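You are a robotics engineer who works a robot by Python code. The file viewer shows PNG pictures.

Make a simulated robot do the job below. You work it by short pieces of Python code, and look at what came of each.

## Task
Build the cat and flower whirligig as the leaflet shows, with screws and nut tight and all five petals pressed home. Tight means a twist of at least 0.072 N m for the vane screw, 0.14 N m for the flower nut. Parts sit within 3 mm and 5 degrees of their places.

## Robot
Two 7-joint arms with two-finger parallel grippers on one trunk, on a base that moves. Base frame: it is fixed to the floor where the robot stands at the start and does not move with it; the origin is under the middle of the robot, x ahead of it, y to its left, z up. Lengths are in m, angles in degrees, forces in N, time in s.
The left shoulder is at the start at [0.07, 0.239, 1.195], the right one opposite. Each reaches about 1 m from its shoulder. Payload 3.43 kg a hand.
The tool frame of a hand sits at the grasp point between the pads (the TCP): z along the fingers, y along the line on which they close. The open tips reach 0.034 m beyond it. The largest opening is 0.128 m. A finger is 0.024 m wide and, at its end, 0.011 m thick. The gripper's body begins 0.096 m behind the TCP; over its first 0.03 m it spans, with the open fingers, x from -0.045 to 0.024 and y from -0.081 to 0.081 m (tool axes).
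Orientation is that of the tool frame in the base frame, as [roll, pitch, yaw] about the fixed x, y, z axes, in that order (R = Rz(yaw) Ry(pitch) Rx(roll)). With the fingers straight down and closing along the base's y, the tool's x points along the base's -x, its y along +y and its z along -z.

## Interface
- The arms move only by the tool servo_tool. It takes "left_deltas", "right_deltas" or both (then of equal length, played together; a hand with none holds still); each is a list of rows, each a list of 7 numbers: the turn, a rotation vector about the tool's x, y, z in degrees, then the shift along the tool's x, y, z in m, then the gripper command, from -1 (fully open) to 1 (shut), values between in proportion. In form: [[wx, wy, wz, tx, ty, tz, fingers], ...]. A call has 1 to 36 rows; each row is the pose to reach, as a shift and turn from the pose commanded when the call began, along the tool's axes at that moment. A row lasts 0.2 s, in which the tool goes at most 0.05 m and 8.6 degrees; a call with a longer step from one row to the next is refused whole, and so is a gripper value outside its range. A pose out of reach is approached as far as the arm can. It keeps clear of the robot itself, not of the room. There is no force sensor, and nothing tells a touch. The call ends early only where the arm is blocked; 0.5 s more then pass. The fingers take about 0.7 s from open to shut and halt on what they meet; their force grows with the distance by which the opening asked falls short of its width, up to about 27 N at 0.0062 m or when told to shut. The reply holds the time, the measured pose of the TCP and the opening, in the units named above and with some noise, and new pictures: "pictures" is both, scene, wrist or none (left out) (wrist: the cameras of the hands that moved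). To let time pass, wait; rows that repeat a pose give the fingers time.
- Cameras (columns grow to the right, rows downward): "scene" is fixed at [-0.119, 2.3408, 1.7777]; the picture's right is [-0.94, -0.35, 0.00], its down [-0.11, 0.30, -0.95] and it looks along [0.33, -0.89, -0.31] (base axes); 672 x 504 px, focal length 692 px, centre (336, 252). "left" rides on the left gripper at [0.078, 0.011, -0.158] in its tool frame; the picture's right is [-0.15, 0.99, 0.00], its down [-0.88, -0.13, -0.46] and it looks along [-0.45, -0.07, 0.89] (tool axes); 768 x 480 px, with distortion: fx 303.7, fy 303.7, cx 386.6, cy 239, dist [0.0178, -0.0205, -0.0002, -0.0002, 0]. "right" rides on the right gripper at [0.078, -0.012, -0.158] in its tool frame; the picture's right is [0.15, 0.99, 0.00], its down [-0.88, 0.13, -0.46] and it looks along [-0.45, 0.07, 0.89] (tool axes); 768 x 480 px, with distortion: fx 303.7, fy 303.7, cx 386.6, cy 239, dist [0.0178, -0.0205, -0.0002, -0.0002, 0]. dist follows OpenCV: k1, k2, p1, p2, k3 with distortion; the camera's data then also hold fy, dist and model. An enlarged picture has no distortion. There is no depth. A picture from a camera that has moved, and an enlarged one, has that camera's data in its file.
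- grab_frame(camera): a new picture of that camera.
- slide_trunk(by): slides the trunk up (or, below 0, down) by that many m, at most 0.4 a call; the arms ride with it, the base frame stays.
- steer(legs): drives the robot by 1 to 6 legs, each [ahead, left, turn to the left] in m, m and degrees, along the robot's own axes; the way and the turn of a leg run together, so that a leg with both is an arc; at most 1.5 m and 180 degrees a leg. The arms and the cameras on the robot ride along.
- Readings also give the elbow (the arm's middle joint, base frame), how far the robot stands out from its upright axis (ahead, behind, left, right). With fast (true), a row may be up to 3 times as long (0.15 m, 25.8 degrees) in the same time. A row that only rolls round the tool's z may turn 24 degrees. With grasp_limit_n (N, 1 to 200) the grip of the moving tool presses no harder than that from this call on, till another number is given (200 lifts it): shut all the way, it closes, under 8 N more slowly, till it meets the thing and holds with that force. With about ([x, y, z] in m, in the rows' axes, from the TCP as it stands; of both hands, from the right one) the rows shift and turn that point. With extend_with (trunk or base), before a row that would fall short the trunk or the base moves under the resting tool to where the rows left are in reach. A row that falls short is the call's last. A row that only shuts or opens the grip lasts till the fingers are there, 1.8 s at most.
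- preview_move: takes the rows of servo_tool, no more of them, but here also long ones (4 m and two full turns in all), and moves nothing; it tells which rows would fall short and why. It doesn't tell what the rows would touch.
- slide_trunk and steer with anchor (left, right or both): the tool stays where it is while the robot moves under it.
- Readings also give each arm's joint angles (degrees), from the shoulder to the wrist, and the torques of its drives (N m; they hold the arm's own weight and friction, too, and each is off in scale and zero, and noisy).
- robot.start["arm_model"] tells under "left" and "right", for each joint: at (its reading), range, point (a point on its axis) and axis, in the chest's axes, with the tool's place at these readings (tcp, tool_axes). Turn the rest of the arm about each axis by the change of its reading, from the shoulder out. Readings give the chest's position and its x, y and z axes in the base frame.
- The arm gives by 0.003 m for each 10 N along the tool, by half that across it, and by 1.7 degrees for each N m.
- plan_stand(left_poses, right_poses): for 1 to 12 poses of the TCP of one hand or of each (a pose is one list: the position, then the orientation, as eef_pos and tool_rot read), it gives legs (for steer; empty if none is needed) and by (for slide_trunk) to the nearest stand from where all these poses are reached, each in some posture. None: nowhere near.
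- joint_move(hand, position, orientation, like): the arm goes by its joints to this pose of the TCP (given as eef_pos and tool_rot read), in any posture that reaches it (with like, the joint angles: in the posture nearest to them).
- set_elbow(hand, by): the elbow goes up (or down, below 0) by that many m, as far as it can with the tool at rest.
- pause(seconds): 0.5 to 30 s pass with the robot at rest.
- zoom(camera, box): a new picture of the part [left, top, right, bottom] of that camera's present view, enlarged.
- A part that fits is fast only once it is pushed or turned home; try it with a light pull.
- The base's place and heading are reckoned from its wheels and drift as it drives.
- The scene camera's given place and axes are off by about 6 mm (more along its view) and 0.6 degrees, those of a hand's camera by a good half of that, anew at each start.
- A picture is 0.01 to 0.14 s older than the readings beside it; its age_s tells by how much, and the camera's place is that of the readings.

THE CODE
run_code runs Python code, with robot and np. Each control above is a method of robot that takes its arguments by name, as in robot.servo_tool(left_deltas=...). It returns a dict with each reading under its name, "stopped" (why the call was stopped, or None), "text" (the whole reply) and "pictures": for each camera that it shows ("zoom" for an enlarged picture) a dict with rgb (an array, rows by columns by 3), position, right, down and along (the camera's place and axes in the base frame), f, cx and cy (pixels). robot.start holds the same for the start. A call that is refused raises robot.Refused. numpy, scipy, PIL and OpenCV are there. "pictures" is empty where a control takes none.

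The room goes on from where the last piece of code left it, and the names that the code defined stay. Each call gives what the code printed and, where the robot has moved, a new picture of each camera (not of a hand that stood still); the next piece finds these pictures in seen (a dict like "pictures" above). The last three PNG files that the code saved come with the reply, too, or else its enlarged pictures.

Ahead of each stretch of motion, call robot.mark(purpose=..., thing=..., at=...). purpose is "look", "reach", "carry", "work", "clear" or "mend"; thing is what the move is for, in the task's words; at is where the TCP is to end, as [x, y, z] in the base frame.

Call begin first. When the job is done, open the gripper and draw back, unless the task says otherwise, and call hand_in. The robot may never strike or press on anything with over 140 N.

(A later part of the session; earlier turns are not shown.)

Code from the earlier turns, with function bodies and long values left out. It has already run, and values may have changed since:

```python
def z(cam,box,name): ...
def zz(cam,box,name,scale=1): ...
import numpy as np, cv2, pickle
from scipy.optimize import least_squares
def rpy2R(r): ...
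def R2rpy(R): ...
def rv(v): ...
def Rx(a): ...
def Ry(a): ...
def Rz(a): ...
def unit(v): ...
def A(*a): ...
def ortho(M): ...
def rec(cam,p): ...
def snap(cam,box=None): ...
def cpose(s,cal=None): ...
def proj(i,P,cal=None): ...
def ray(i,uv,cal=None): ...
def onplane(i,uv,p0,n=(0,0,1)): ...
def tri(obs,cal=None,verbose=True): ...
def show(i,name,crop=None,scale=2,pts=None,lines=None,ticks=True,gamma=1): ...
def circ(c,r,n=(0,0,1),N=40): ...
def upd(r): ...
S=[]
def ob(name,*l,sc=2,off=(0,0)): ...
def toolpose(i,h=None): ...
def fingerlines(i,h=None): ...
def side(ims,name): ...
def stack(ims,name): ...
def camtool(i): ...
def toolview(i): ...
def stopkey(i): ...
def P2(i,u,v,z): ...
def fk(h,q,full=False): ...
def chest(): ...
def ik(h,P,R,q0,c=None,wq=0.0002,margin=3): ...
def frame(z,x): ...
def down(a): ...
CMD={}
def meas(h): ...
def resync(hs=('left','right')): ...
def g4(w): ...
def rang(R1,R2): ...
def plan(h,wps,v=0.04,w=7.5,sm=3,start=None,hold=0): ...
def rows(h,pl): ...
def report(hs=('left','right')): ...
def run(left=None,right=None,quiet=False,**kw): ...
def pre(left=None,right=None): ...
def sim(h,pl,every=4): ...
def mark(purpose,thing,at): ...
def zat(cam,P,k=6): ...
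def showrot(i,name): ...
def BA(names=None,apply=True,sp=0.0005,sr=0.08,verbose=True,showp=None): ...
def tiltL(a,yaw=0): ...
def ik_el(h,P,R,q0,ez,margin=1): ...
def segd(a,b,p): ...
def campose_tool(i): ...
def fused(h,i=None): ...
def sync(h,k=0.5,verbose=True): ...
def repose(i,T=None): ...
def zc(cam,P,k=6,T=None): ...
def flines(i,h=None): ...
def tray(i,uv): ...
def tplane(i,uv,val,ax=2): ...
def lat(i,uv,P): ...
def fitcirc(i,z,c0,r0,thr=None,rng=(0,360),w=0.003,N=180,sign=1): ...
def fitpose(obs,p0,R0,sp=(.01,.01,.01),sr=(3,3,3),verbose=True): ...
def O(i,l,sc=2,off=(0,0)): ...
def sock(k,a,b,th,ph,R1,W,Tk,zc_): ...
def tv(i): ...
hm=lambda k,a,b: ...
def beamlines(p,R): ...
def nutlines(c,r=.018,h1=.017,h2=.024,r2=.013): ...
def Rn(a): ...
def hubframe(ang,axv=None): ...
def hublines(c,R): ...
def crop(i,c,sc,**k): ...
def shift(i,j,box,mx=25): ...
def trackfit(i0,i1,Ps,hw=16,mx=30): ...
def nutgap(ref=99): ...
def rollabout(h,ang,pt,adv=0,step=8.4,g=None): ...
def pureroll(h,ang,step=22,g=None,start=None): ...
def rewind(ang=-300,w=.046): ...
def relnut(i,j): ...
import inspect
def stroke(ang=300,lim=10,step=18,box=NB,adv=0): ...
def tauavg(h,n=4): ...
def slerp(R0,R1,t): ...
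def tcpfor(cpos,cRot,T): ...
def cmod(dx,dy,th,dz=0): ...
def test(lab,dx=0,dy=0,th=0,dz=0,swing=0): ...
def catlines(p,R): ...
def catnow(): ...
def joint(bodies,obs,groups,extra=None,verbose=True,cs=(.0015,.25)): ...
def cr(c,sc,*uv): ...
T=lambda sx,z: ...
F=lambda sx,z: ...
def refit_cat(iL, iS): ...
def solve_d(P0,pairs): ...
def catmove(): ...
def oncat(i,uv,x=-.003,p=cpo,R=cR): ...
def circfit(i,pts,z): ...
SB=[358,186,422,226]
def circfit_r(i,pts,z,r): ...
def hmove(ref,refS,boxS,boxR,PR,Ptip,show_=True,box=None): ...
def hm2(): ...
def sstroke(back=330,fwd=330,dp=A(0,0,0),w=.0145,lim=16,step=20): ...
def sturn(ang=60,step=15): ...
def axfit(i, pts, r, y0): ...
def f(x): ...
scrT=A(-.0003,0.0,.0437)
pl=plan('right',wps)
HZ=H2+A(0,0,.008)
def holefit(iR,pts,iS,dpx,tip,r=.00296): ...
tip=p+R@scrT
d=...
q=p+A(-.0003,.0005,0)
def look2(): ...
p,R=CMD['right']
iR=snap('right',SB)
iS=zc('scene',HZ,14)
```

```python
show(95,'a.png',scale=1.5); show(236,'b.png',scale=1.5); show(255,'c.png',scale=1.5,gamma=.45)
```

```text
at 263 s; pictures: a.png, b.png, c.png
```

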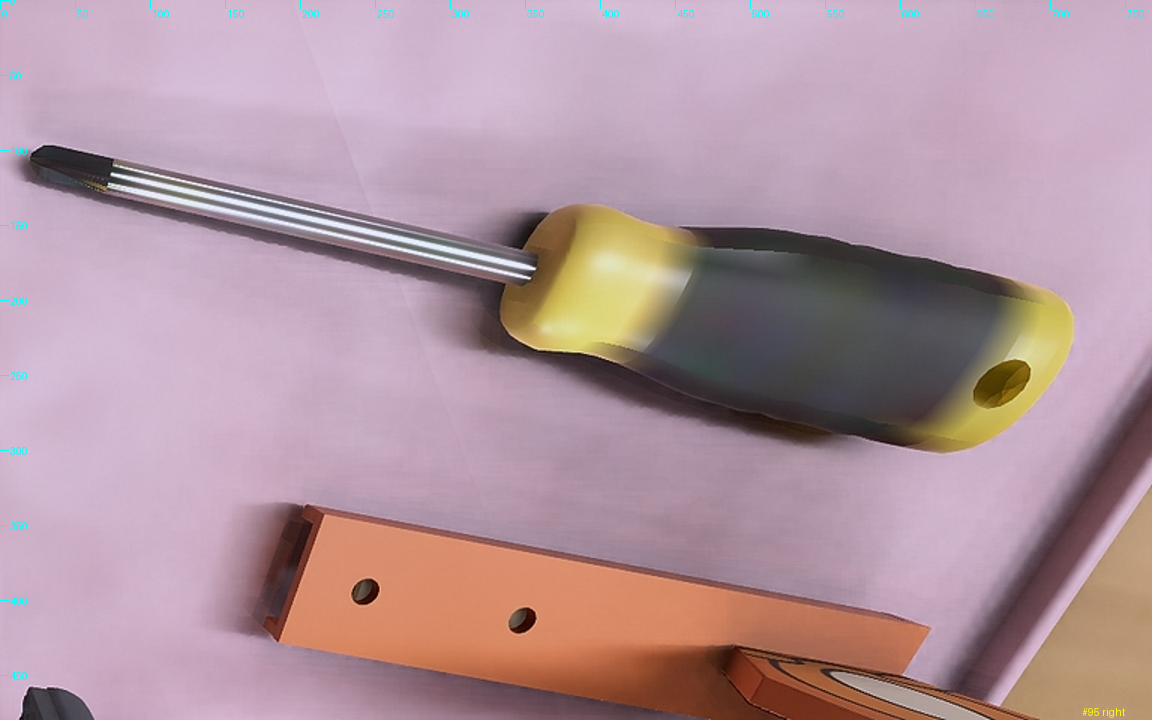

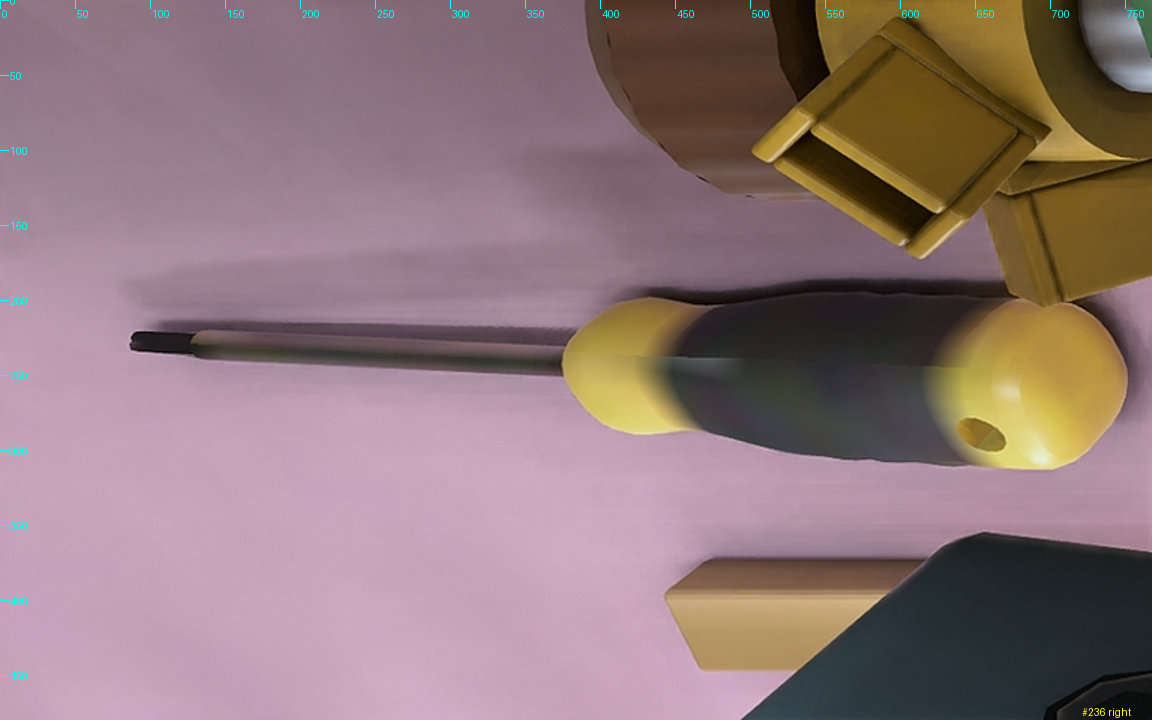

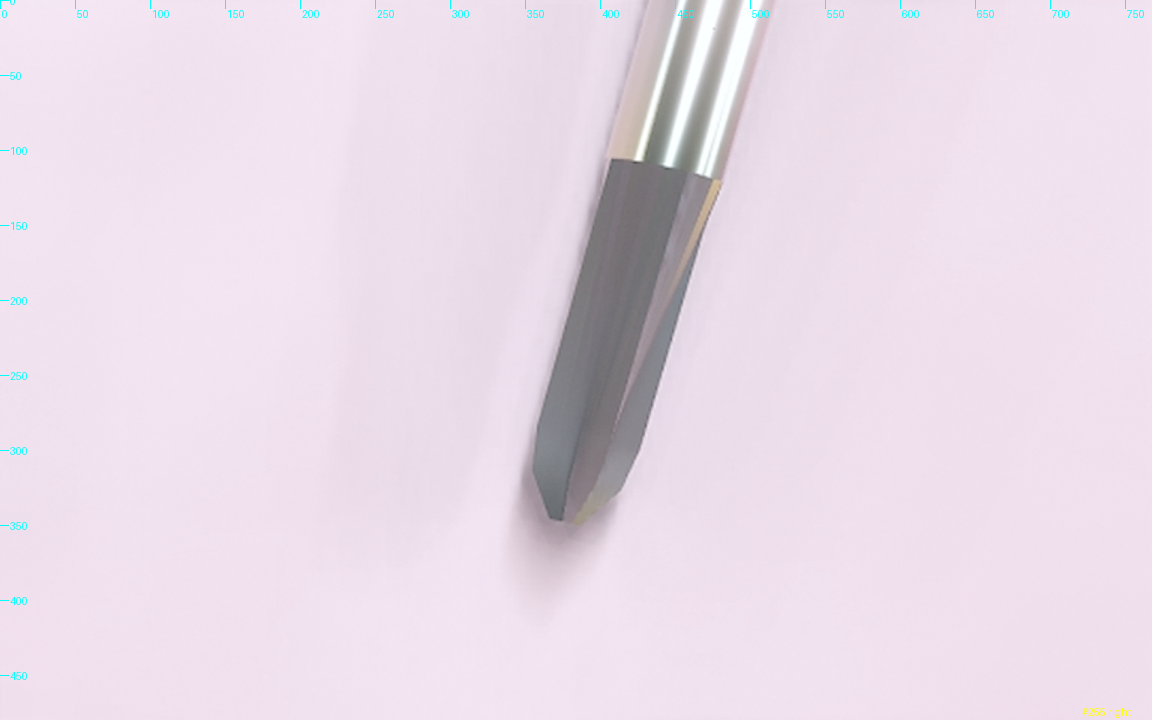

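```python
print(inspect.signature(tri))
def T3(*o):
    r=tri([(i,(u/s,v/s)) for i,s,u,v in o]); return r
tipS=T3((95,1.5,30,158),(236,1.5,131,342),(255,1.5,566,522),(186,2,700,757)); print('tip',tipS)
hh=T3((95,1.5,1001,384),(236,1.5,981,434),(141,2,121,599),(144,2,47,546)); print('hang hole',hh)
jn=T3((95,1.5,533,267),(145,2,174,289)); print('junction',jn)
bd=T3((95,1.5,110,174),(255,1.5,666,168),(186,2,785,467),(236,1.5,196,344)); print('boundary',bd)
show(144,'a.png',crop=(0,120,200,480),scale=2.5); show(147,'b.png',crop=(250,130,400,310),scale=5); show(158,'c.png',crop=(170,250,300,390),scale=6)
```

```text
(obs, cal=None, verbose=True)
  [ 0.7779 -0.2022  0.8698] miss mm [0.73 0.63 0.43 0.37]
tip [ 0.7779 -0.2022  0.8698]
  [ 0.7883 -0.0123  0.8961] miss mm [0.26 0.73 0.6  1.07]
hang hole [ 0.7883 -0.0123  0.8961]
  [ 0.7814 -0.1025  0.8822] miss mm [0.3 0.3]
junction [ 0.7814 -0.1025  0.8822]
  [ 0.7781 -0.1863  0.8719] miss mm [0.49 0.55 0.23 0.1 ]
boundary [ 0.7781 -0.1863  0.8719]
at 263 s; pictures: a.png, b.png, c.png
```

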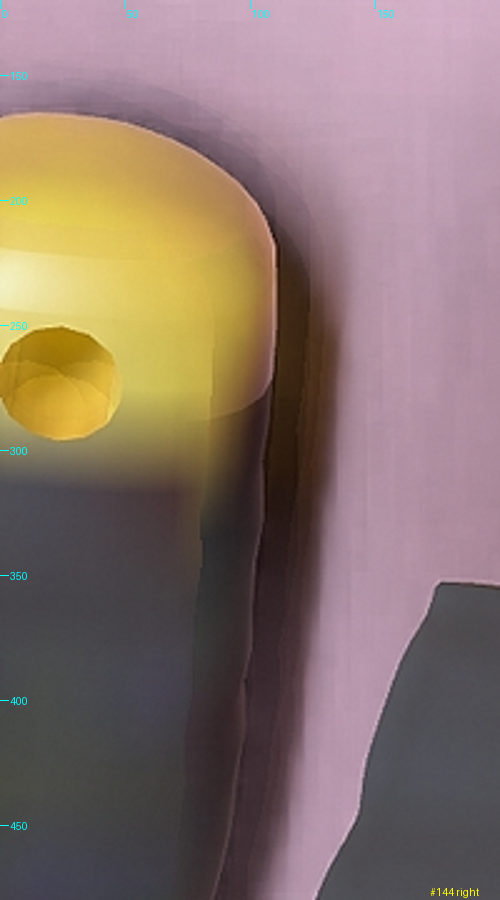

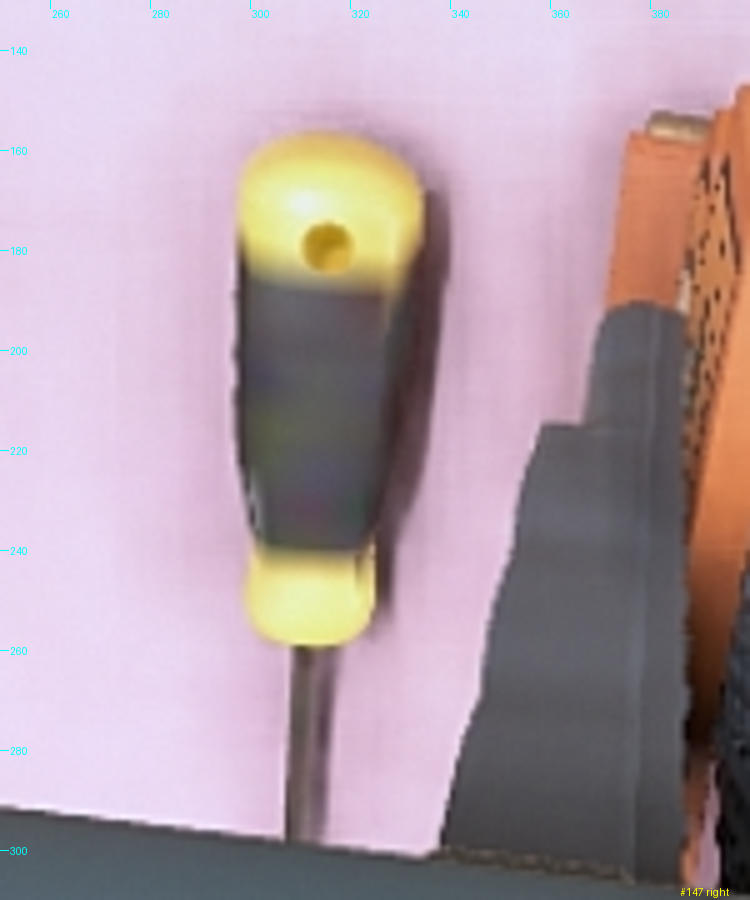

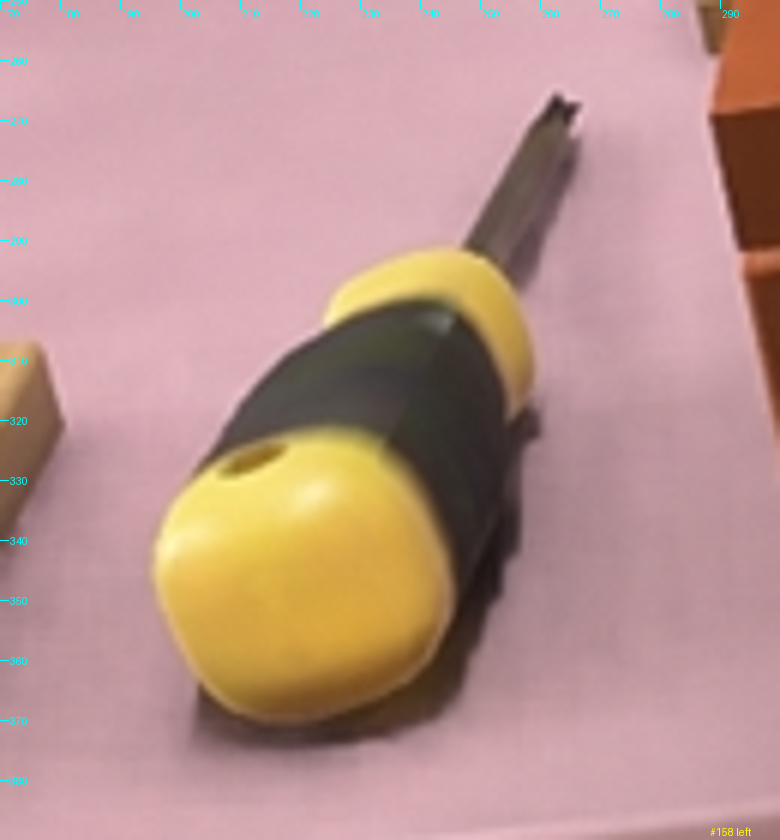

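```python
mids=[(147,cr((250,130),5,*uv)) for uv in [(324,300),(331.5,200),(315,420),(311,590),(304,700),(299.5,820)]]+[(95,(u/1.5,v/1.5)) for u,v in [(757,318),(965,363.5),(300,215),(110,174),(520,266)]]+[(236,(u/1.5,v/1.5)) for u,v in [(870,376),(1050,385),(650,365.5),(400,352),(196,344)]]+[(158,cr((170,250),6,303,575)),(186,(785/2,467/2)),(186,(915/2,2)),(255,(666/1.5,168/1.5))]
def f(x):
    a=A(x[0],-.2022,x[1]); b=A(x[2],-.002,x[3]); u=unit(b-a); r=[]
    for i,uv in mids:
        o,d=ray(i,uv); n=unit(np.cross(u,d)); r.append((o-a)@n*1e3)
    return np.array(r)
s=least_squares(f,[.7775,.870,.786,.881],x_scale=1e-3); print(s.x,np.round(s.fun,1))
sdA=A(s.x[0],-.2022,s.x[1]); sdB=A(s.x[2],-.002,s.x[3]); sdu=unit(sdA-sdB); print(sdu,np.degrees(np.arcsin(sdu[2])),np.degrees(np.arctan2(sdu[1],sdu[0])))
for i,sc,c,pts in [(147,5,(250,130),[(238,200),(425,200),(236,300),(412,300),(234,420),(396,420)]),(236,1.5,(0,0),[(870,292),(870,460),(1050,302),(1050,468)])]:
    for uv in pts:
        o,d=ray(i,cr(c,sc,*uv)); n=unit(np.cross(sdu,d)); t=np.linalg.lstsq(np.c_[d,-sdu],sdB-o,rcond=None)[0]; print(i,uv,round((o-sdB)@n*1e3,1),'at',round(t[1]*1e3,1))
# tray rim on the +y side
print([np.round(onplane(147,uv,A(0,0,z)),4) for uv in [(330,99)] for z in (.872,.878)])
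k=zc('scene',A(.78,.0,.88),8); show(k,'a.png'); show(139,'b.png',crop=(250,60,480,260),scale=5)
```

```text
[0.7774 0.8705 0.7856 0.8845] [ 0.1 -0.4  0.6 -0.2  0.  -0.4 -0.1 -0.2  0.4  0.4 -0.1  0.5  0.5  0.3  0.3 -0.2 -1.  -0.   0.2 -0.7]
[-0.0406 -0.9967 -0.07  ] -4.016339090043572 -92.33391104153633
147 (238, 200) -15.4 at 6.8
147 (425, 200) 16.5 at 3.2
147 (236, 300) -15.4 at 25.5
147 (412, 300) 15.7 at 22.6
147 (234, 420) -15.4 at 50.0
147 (396, 420) 14.5 at 47.7
236 (870, 292) -17.2 at 42.0
236 (870, 460) 16.2 at 37.3
236 (1050, 302) -17.0 at 4.1
236 (1050, 468) 15.8 at -0.2
[array([0.7932, 0.0503, 0.872 ]), array([0.7942, 0.0507, 0.878 ])]
at 263 s; pictures: a.png, b.png
```

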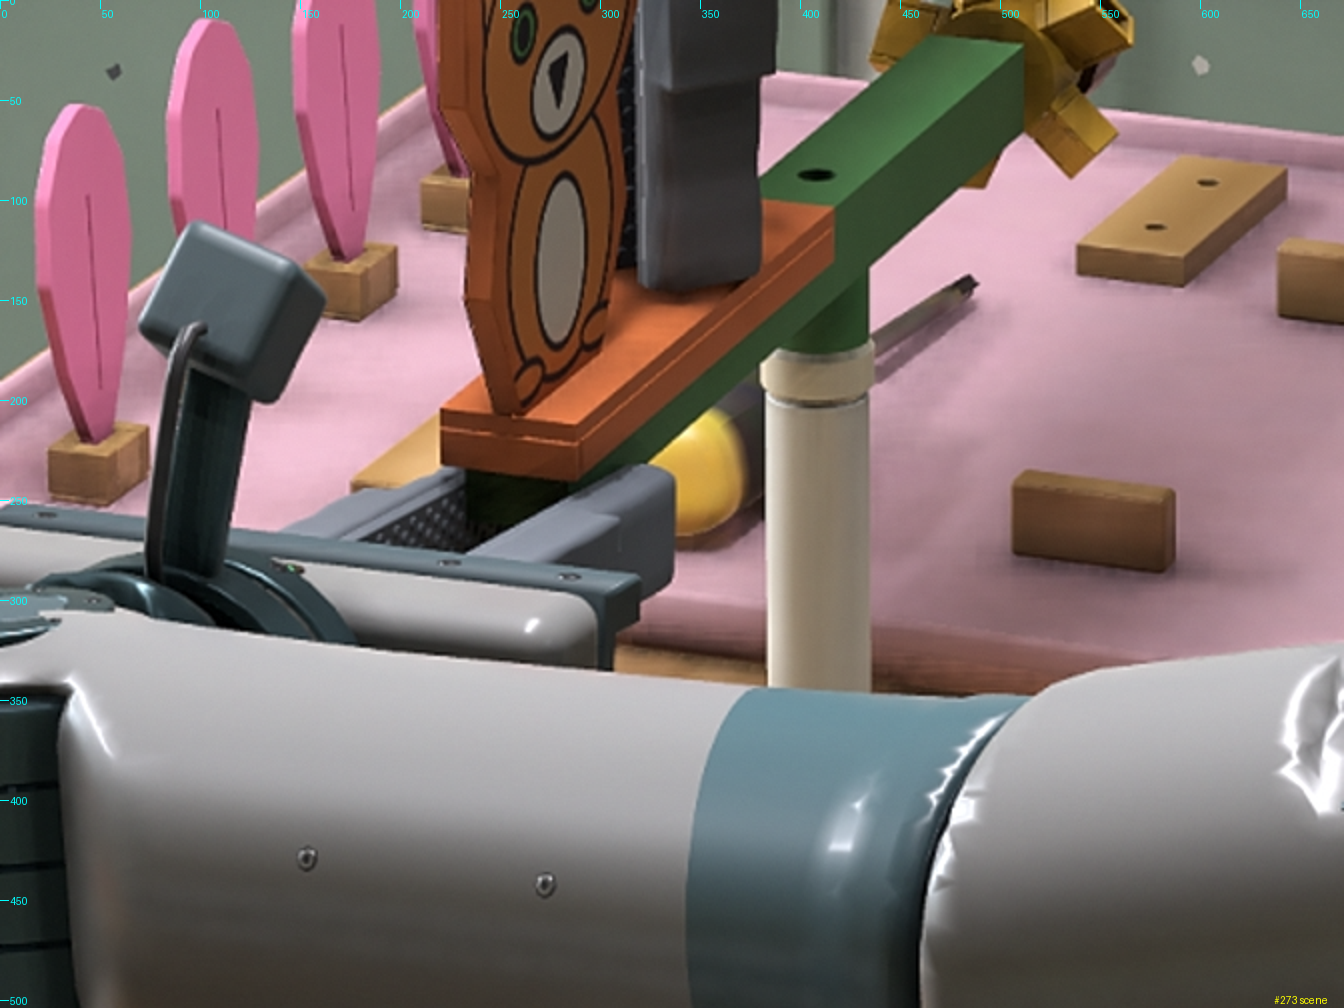

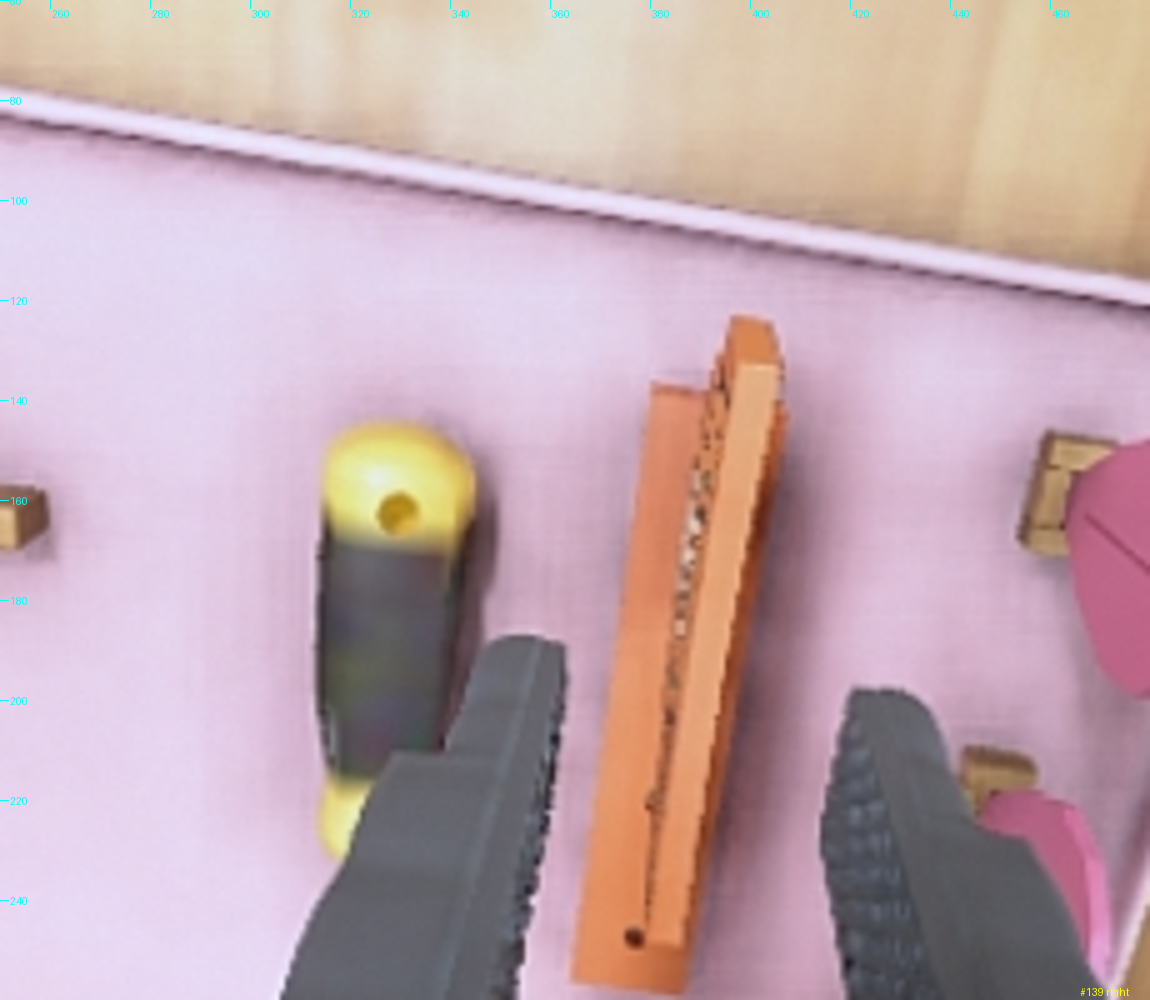

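```python
hd=unit(A(sdu[0],sdu[1],0)); dn=A(0,0,-1); th=np.radians(50)
Rsd=frame(np.cos(th)*hd+np.sin(th)*dn,-np.sin(th)*hd+np.cos(th)*dn); Gs=sdB+sdu*.027; GT=A(0,0,.025); psd=Gs-Rsd@GT; print(Rsd,Gs,psd,[np.round(psd+Rsd@A(x,0,.0336),4) for x in(.012,-.012)])
p,R=CMD['right']; p0=p+A(0,0,.0018); go=g4(.014)
pre_sd=psd+A(0,0,.045)
wps=[dict(p=p0+A(0,0,.010),R=R,g=go,v=.006),dict(p=A(.675,.29,1.13),R=down(70),g=g4(.03)),dict(p=A(.765,.10,1.08),R=slerp(down(88),Rsd,.35),g=g4(.05)),dict(p=pre_sd,R=Rsd,g=g4(.05),v=.03)]
pl=plan('right',wps,start=(p0,R)); print(len(pl)); sim('right',pl+[(psd,Rsd,0)],every=3); pre(None,pl+[(psd,Rsd,0)])
# screw 1 cross
c=onplane(244,(735/2,811/2),A(0,0,1.0667)); ends=[onplane(244,(u/2,v/2),A(0,0,1.0667))-c for u,v in [(712,768),(773,783),(758,849),(698,836)]]; print([round(np.degrees(np.arctan2(e[1],e[0]))%90,1) for e in ends])
```

```text
[[ 0.0312  0.9992 -0.0262]
 [ 0.7654 -0.0407 -0.6423]
 [-0.6428  0.     -0.766 ]] [ 0.7845 -0.0289  0.8827] [ 0.7851 -0.0129  0.9018] [array([ 0.7846, -0.0252,  0.8684]), array([ 0.7839, -0.0436,  0.8838])]
Traceback (most recent call last):
  File "code149", line 6, in <module>
    pl=plan('right',wps,start=(p0,R)); print(len(pl)); sim('right',pl+[(psd,Rsd,0)],every=3); pre(None,pl+[(psd,Rsd,0)])
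IndexError: tuple index out of range
at 263 s; pictures: none, as the robot has not moved
```

```python
pl=plan('right',wps,start=(p0,R,go)); print(len(pl)); sim('right',pl+[(psd,Rsd,0)],every=3); pre(None,pl+[(psd,Rsd,0)])
c=onplane(244,(735/2,811/2),A(0,0,1.0667)); ends=[onplane(244,(u/2,v/2),A(0,0,1.0667))-c for u,v in [(712,768),(773,783),(758,849),(698,836)]]; print([round(np.degrees(np.arctan2(e[1],e[0]))%90,1) for e in ends])
```

```text
19
0 [0.645 0.349 1.099] [ 105.   -8. -103.   83.  -73.   77.   40.] 0.000 0.0 [0.63 0.02 1.4 ]
3 [0.656 0.327 1.115] [ 106.   -4. -102.   85.  -72.   79.   33.] 0.000 0.0 [ 0.64 -0.01  1.41]
6 [0.695 0.247 1.118] [ 106.    4. -102.   89.  -73.   83.   13.] 0.000 0.0 [ 0.65 -0.07  1.41]
9 [0.743 0.147 1.092] [ 105.   12. -107.   89.  -76.   87.   -4.] 0.000 0.0 [ 0.65 -0.13  1.39]
12 [0.77  0.07  1.045] [ 102.   14. -113.   88.  -81.   91.  -12.] 0.000 0.0 [ 0.66 -0.15  1.37]
15 [0.78  0.015 0.98 ] [  97.   12. -122.   83.  -86.   94.  -14.] 0.000 0.0 [ 0.66 -0.13  1.33]
18 [ 0.785 -0.013  0.947] [  94.   10. -126.   80.  -89.   95.  -14.] 0.000 0.0 [ 0.67 -0.12  1.31]
19 [ 0.785 -0.013  0.902] [  90.    9. -127.   76.  -91.   93.  -14.] 0.000 0.0 [ 0.67 -0.11  1.27]
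20 rows: every row is in reach
[np.float64(38.0), np.float64(43.2), np.float64(41.2), np.float64(40.9)]
at 263 s; pictures: scene
```

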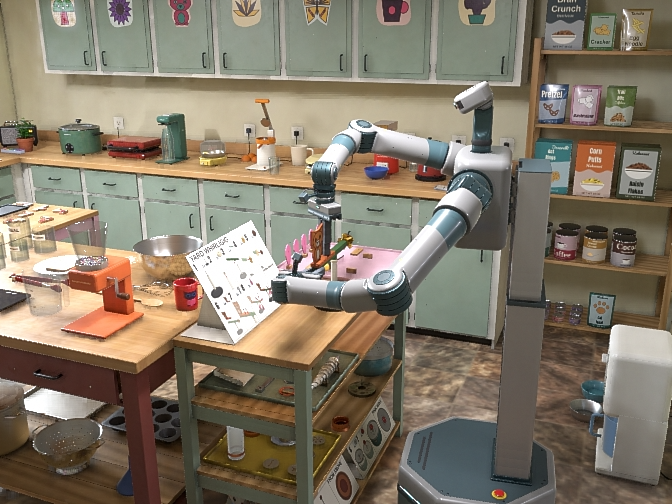

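```python
mark('clear','vane screw',p0+A(0,0,.01))
run(None,[(p0,R,1.0),(p0,R,go)],quiet=True); s2pic=snap('right',SB)
mark('reach','screwdriver',psd)
run(None,plan('right',wps),quiet=True,grasp_limit_n=200); report(['right']); sync('right',.5)
i=snap('right'); repose(i); j=zc('right',sdB+sdu*.07,3); 
show(j,'a.png',lines=[[sdA,sdB]],pts=[Gs]); k=zc('scene',A(0.645,0.33,1.07),14); show(k,'b.png',scale=1.5); print(s2pic,i,j,k)
```

```text
R [ 0.7837 -0.0131  0.948 ] err mm [-1.4 -0.2  1.2] deg [-0.4   0.09 -0.23] gap 0.049 
   q [95.0, 10.5, -125.5, 81.0, -88.4, 95.9, -13.5] tau [30.91, -0.07, 5.84, -2.04, -0.16, 1.25, 0.07]
sync right [-1.35 -0.27  0.89] [-0.31  0.23 -0.24]
274 275 276 277
at 268 s; pictures: scene, right, a.png, b.png
```

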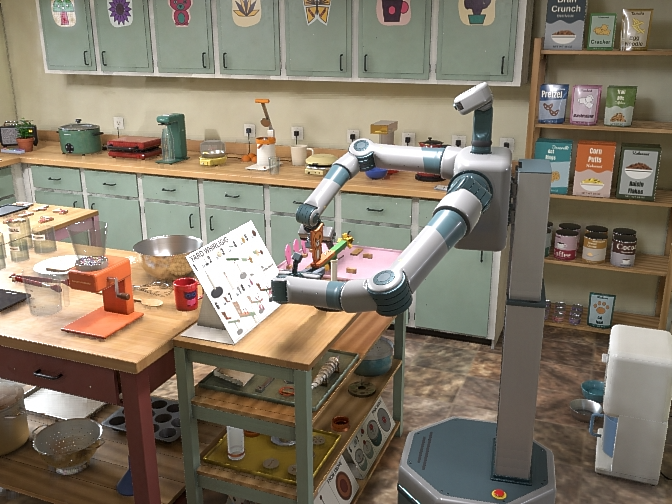

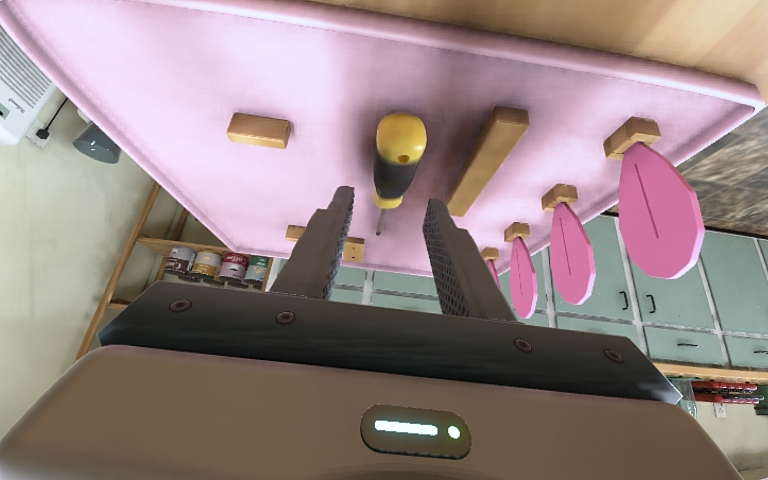

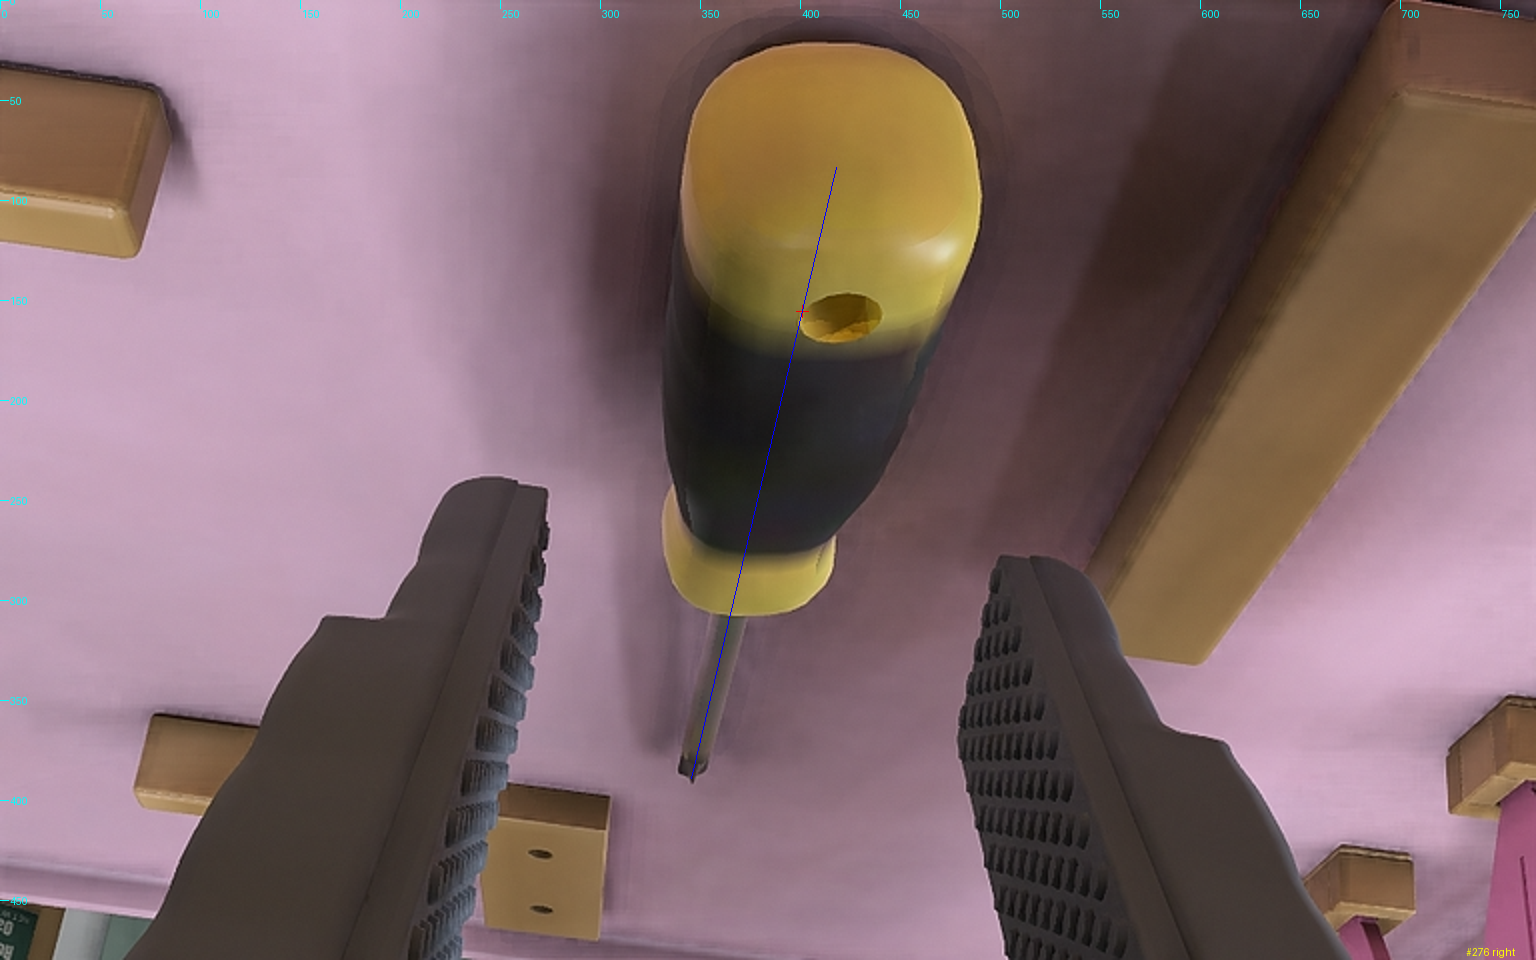

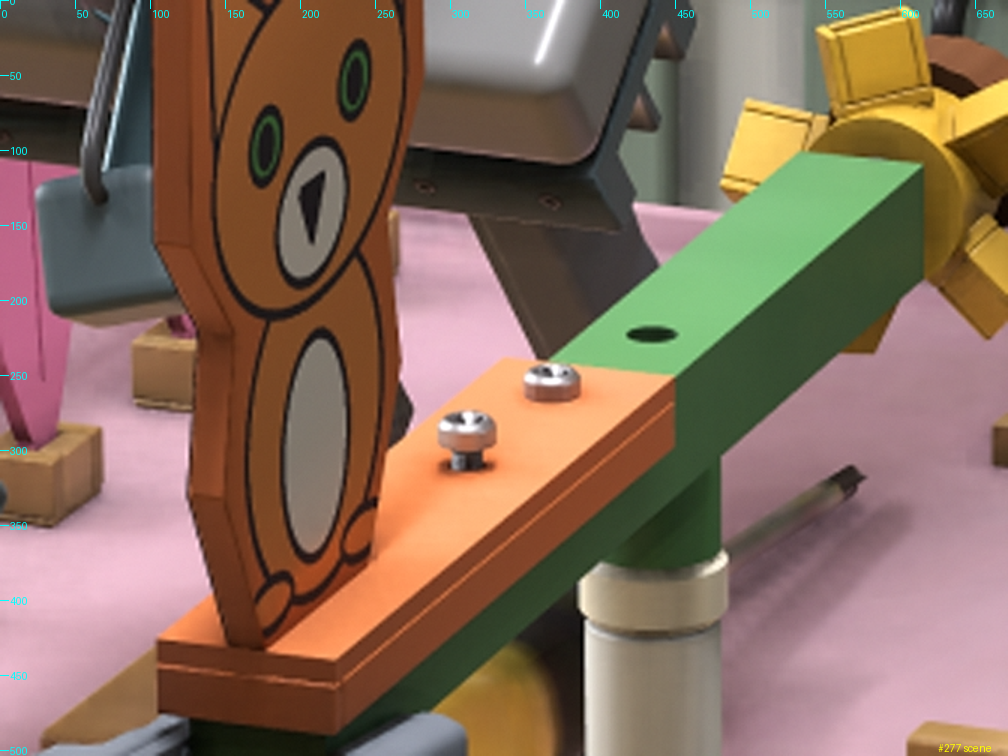

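```python
pg=psd+A(0,0,.0007)
run(None,plan('right',[dict(p=pg+A(0,0,.012),R=Rsd,v=.018),dict(p=pg,R=Rsd,g=g4(.042),v=.006)]),quiet=True); report(['right'])
j=zc('right',sdB+sdu*.07,3); show(j,'a.png',lines=[[sdA,sdB]]+flines(j),pts=[Gs],gamma=.7); print(j)
```

```text
R [ 0.7838 -0.0122  0.9026] err mm [-1.3  0.7  0.1] deg [-0.3  -0.06 -0.1 ] gap 0.0424 
   q [90.8, 9.2, -126.7, 77.8, -90.9, 93.5, -13.1] tau [30.28, 0.54, 6.15, -1.42, -0.13, 0.97, -0.01]
278
at 270 s; pictures: scene, right, a.png
```

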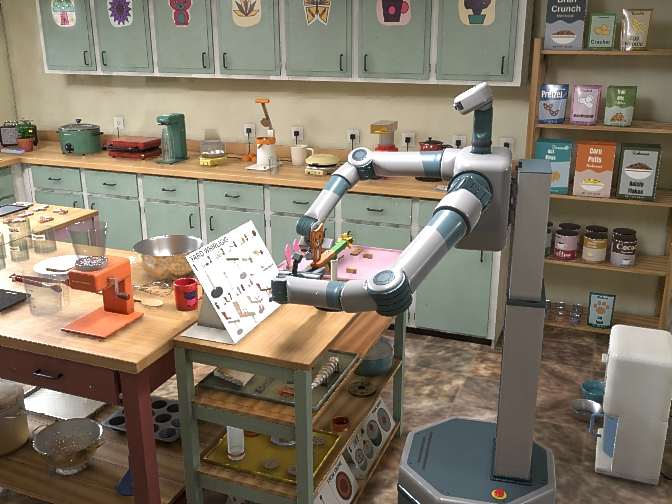

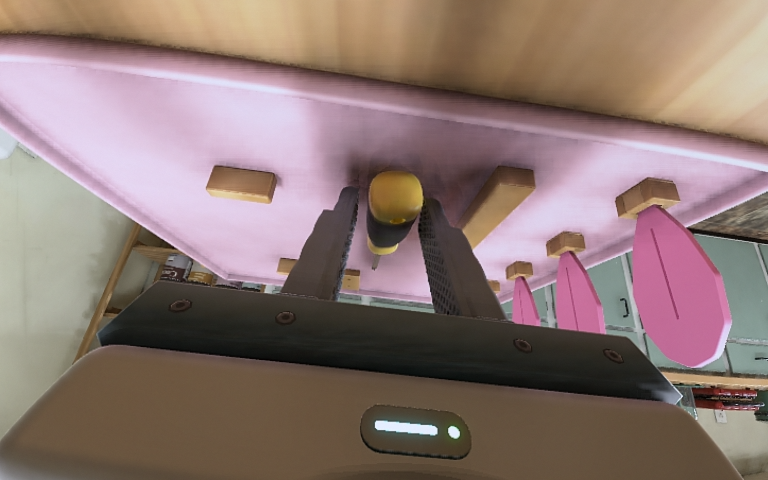

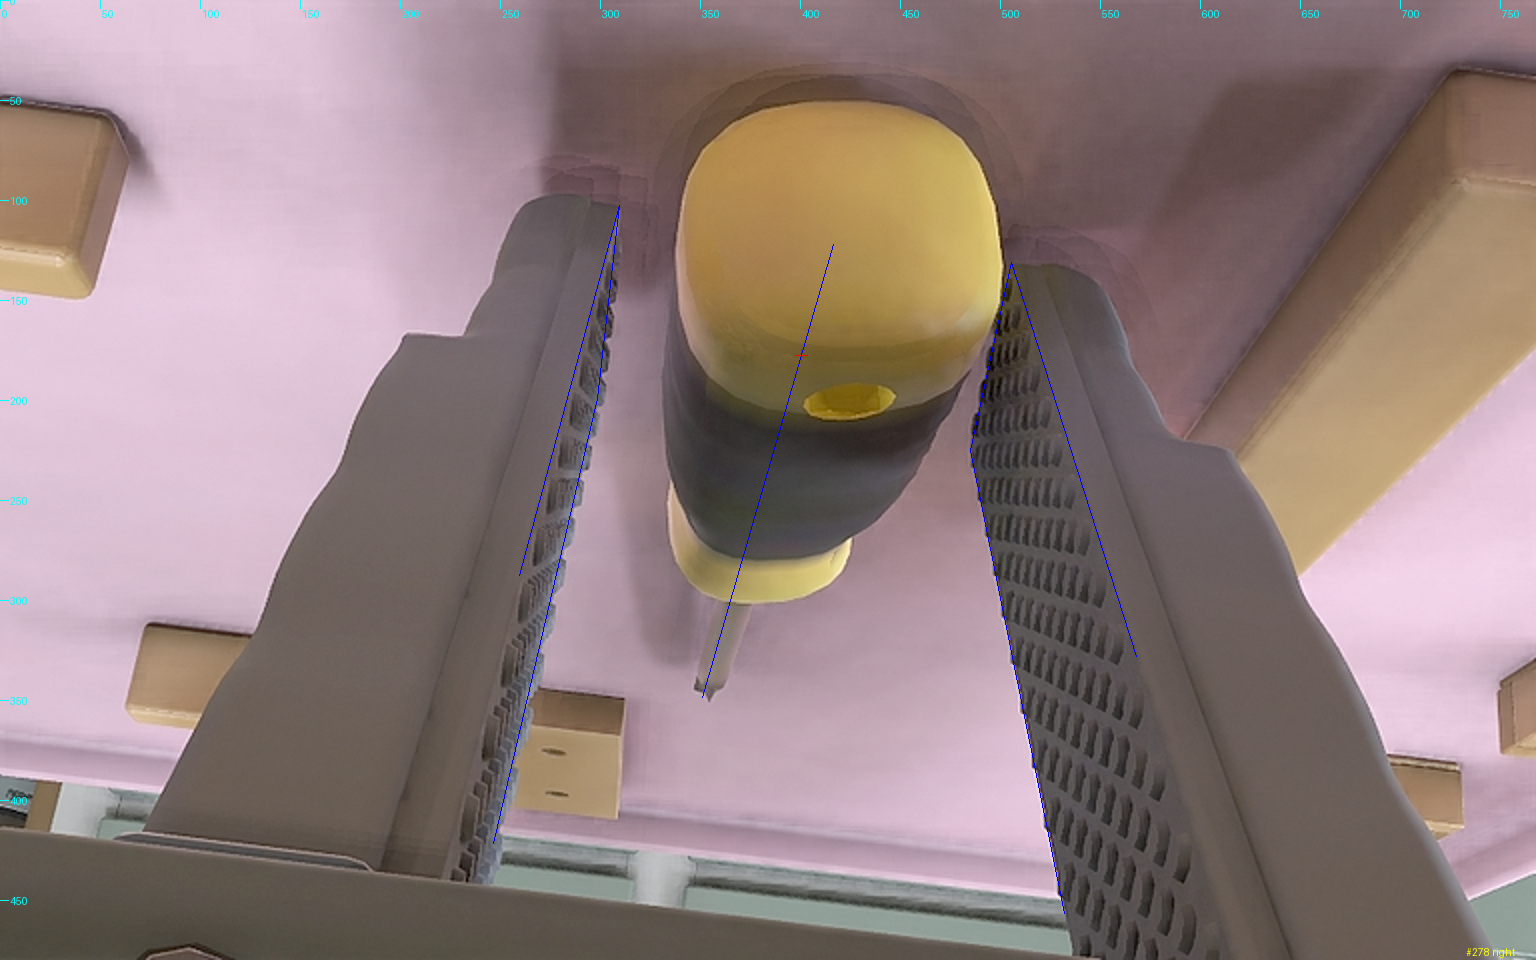

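```python
p,R=CMD['right']; p=p+A(.0006,0,0)
run(None,[(p,R,g4(.034)),(p,R,1.0),(p,R,1.0),(p,R,1.0)],quiet=True); report(['right'])
DB=[330,160,458,280]
j0=snap('right',DB); repose(j0); sdpick=(p.copy(),R.copy())
mark('carry','screwdriver',A(.645,.295,1.26))
run(None,plan('right',[dict(p=p+A(0,0,.012),R=R,v=.006),dict(p=p+A(0,0,.05),R=R,v=.02)]),quiet=True); report(['right'])
j1=snap('right',DB); repose(j1)
side([crop(j0,(0,0,S[j0]['rgb'].shape[1],480),1.5,gamma=.7),crop(j1,(0,0,S[j1]['rgb'].shape[1],480),1.5,gamma=.7)],'a.png'); print(j0,j1)
```

```text
R [ 0.7845 -0.012   0.9037] err mm [-1.2  0.9  1.2] deg [ 0.29 -0.24 -0.17] gap 0.0325 
   q [91.0, 9.6, -126.5, 78.2, -91.0, 93.1, -13.0] tau [31.5, 0.62, 5.23, -1.95, -0.16, 1.27, -0.01]
R [ 0.7835 -0.0132  0.9518] err mm [-2.2 -0.3 -0.7] deg [-0.31 -0.14  0.06] gap 0.0325 
   q [95.3, 10.8, -124.9, 81.6, -88.7, 96.4, -13.2] tau [31.06, 0.03, 6.04, -2.45, -0.16, 1.38, 0.11]
279 280
at 273 s; pictures: scene, right
```

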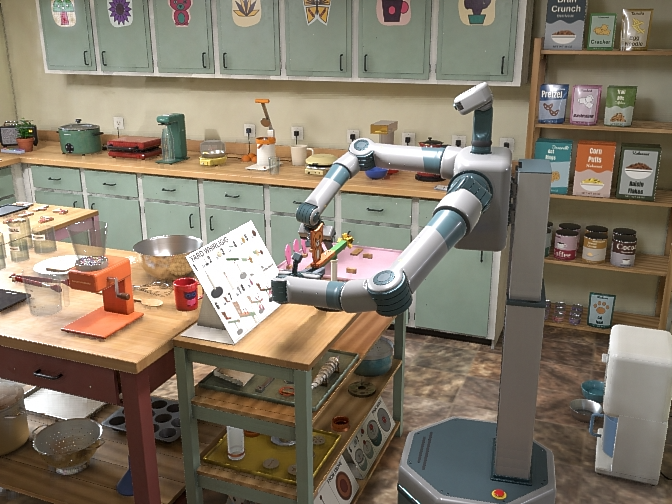

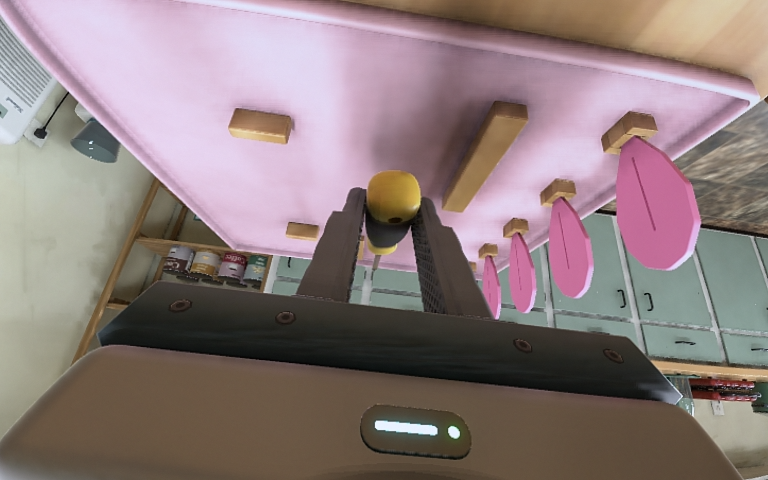

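```python
print(S[279]['rgb'].shape)
TB=[360,245,392,281]
t1=snap('right',TB); repose(t1); print(S[t1]['rgb'].shape)
p,R=CMD['right']; tipT=sdpick[1].T@(sdA-sdpick[0]); uT=sdpick[1].T@sdu; print(tipT,uT)
k=zc('scene',p+R@tipT,20); l=zc('left',p+R@tipT,12)
side([crop(279,(0,0,512,480),1.2,gamma=.7),crop(280,(0,0,512,480),1.2,gamma=.7,lines=[[p+R@tipT,p+R@(tipT-uT*.2)]])],'d.png')
side([crop(t1,(0,0,S[t1]['rgb'].shape[1],480),1.2,gamma=.6,pts=[p+R@tipT]),crop(k,(186,130,486,380),2.2,pts=[p+R@tipT]),crop(l,(234,120,534,360),2.2,pts=[p+R@tipT])],'e.png'); print(t1,k,l)
```

```text
(480, 768, 3)
(480, 768, 3)
[-0.1246 -0.0006  0.1464] [-0.7191 -0.      0.6949]
281 282 283
at 273 s; pictures: d.png
```

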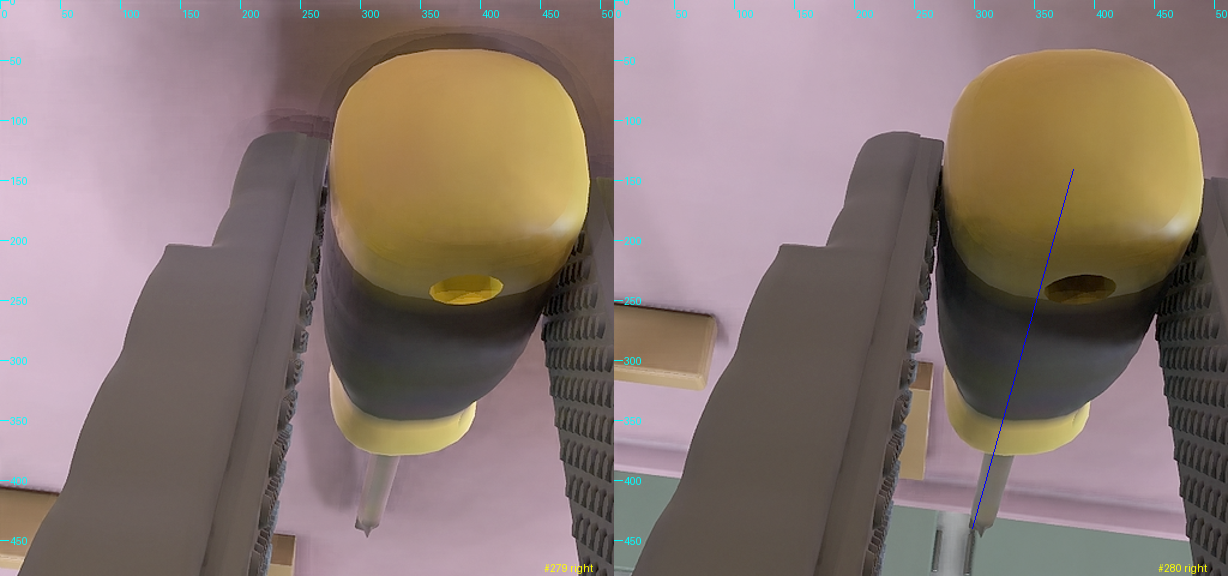

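```python
side([crop(281,(234,90,534,390),2,gamma=.6,pts=[p+R@tipT]),crop(282,(186,130,486,380),2.2,pts=[p+R@tipT]),crop(283,(234,120,534,360),2.2,pts=[p+R@tipT])],'e.png')
```

```text
at 273 s; pictures: e.png
```

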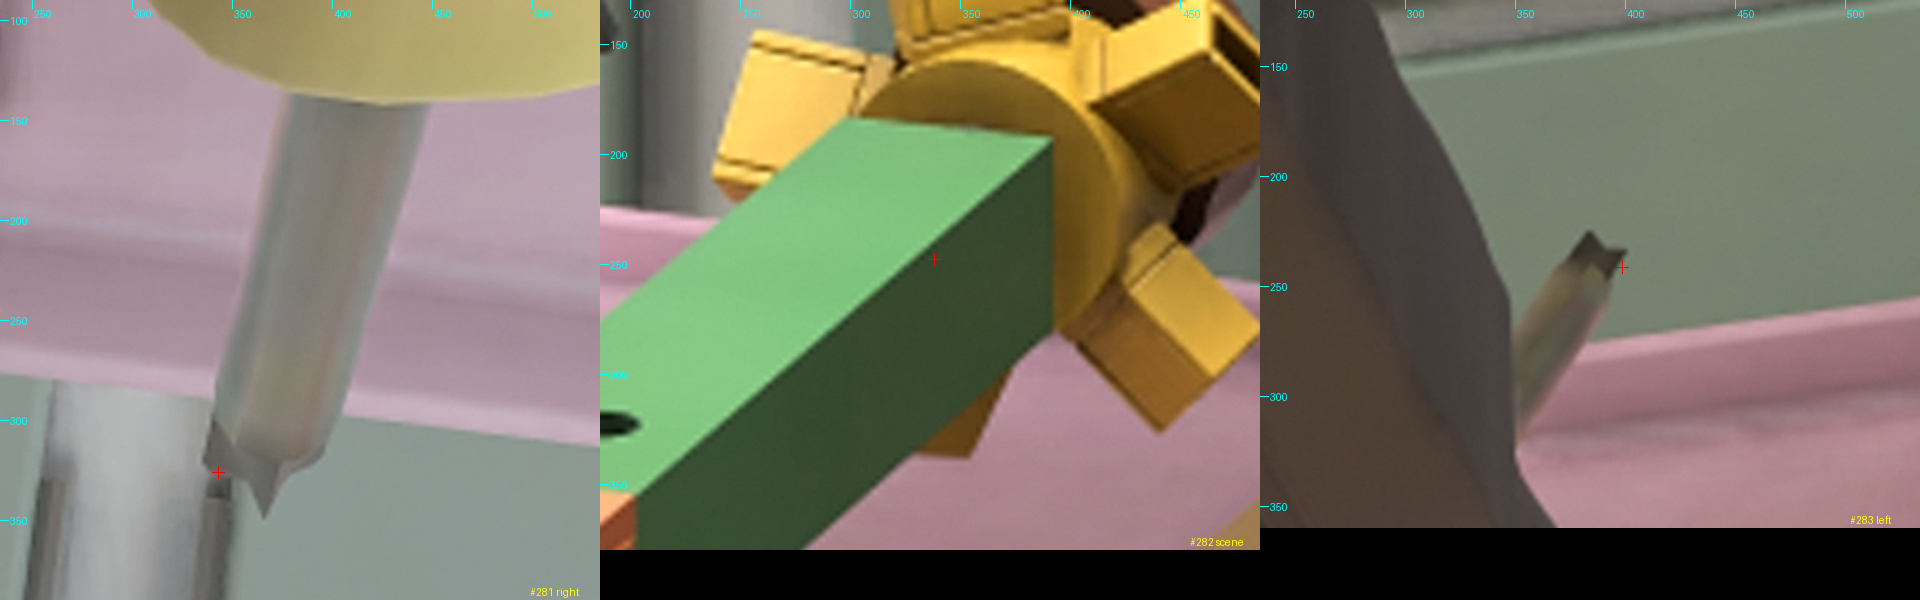

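```python
o,d=tray(281,(365.5,320)); t=((tipT-uT*.002-o)@uT)/(d@uT); tipT=o+d*t+uT*.002; 
o,d=tray(280,(386,140)); rearT=o+d*((tipT-uT*.2-o)@uT)/(d@uT); print(tipT,rearT); uT=unit(tipT-rearT); print(uT)
def Rdrv(beta,u):
    y=unit(A(0,1,0)-u*u[1]); Mt=np.c_[np.cross(y,u),y,u]; return down(beta)@Mt.T
S1=A(.6449,.3123,1.0667); beta=119.5; Rv=Rdrv(beta,uT); ph=S1+A(0,0,.007)-Rv@tipT; print(ph,Rv)
p,R=CMD['right']
wps=[dict(p=A(.775,.0,1.10),R=slerp(R,Rv,.35)),dict(p=A(.735,.12,1.255),R=slerp(R,Rv,.8)),dict(p=ph+A(.025,-.05,.022),R=Rv),dict(p=ph,R=Rv,v=.015)]
pl=plan('right',wps); print(len(pl)); sim('right',pl,every=3); pre(None,pl); print(np.round([q+Rr@tipT for q,Rr,_ in pl[::2]],3))
Gw=ph+Rv@GT; pa=S1+A(0,0,-.003); print('axial pose check'); pre(None,[(A(pa[0],pa[1],pa[2]+.2),down(beta),1.0)])
```

```text
[-0.1243  0.0014  0.1467] [ 0.0194 -0.0002  0.0076]
[-0.7185  0.008   0.6955]
[0.6543 0.2959 1.265 ] [[-0.3375  0.8703 -0.3587]
 [ 0.6082  0.4924  0.6226]
 [ 0.7185 -0.008  -0.6955]]
21
0 [ 0.785 -0.012  0.959] [  96.   11. -124.   81.  -88.   96.  -15.] 0.000 0.0 [ 0.67 -0.13  1.31]
3 [ 0.78  -0.006  1.037] [ 103.   21. -116.   90.  -83.   92.  -23.] 0.000 0.0 [ 0.65 -0.2   1.37]
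6 [0.767 0.024 1.129] [ 107.   29. -105.   93.  -72.   89.  -35.] 0.000 0.0 [ 0.63 -0.26  1.39]
9 [0.746 0.086 1.211] [106.  31. -93.  90. -59.  86. -43.] 0.000 0.0 [ 0.62 -0.27  1.4 ]
12 [0.714 0.167 1.267] [104.  28. -85.  89. -50.  79. -46.] 0.000 0.0 [ 0.64 -0.25  1.39]
15 [0.676 0.251 1.282] [100.  22. -81.  90. -48.  70. -45.] 0.000 0.0 [ 0.65 -0.2   1.37]
18 [0.658 0.288 1.268] [100.  19. -82.  91. -50.  65. -43.] 0.000 0.0 [ 0.66 -0.18  1.37]
20 [0.654 0.296 1.265] [100.  18. -82.  92. -50.  65. -42.] 0.000 0.0 [ 0.66 -0.17  1.36]
21 rows: every row is in reach
[[ 0.78  -0.201  0.922]
 [ 0.783 -0.19   0.938]
 [ 0.785 -0.161  0.964]
 [ 0.779 -0.108  0.989]
 [ 0.764 -0.031  1.016]
 [ 0.743  0.057  1.052]
 [ 0.713  0.149  1.076]
 [ 0.678  0.24   1.089]
 [ 0.66   0.282  1.087]
 [ 0.649  0.305  1.077]
 [ 0.645  0.312  1.074]]
axial pose check
1 rows: every row is in reach
at 273 s; pictures: scene
```

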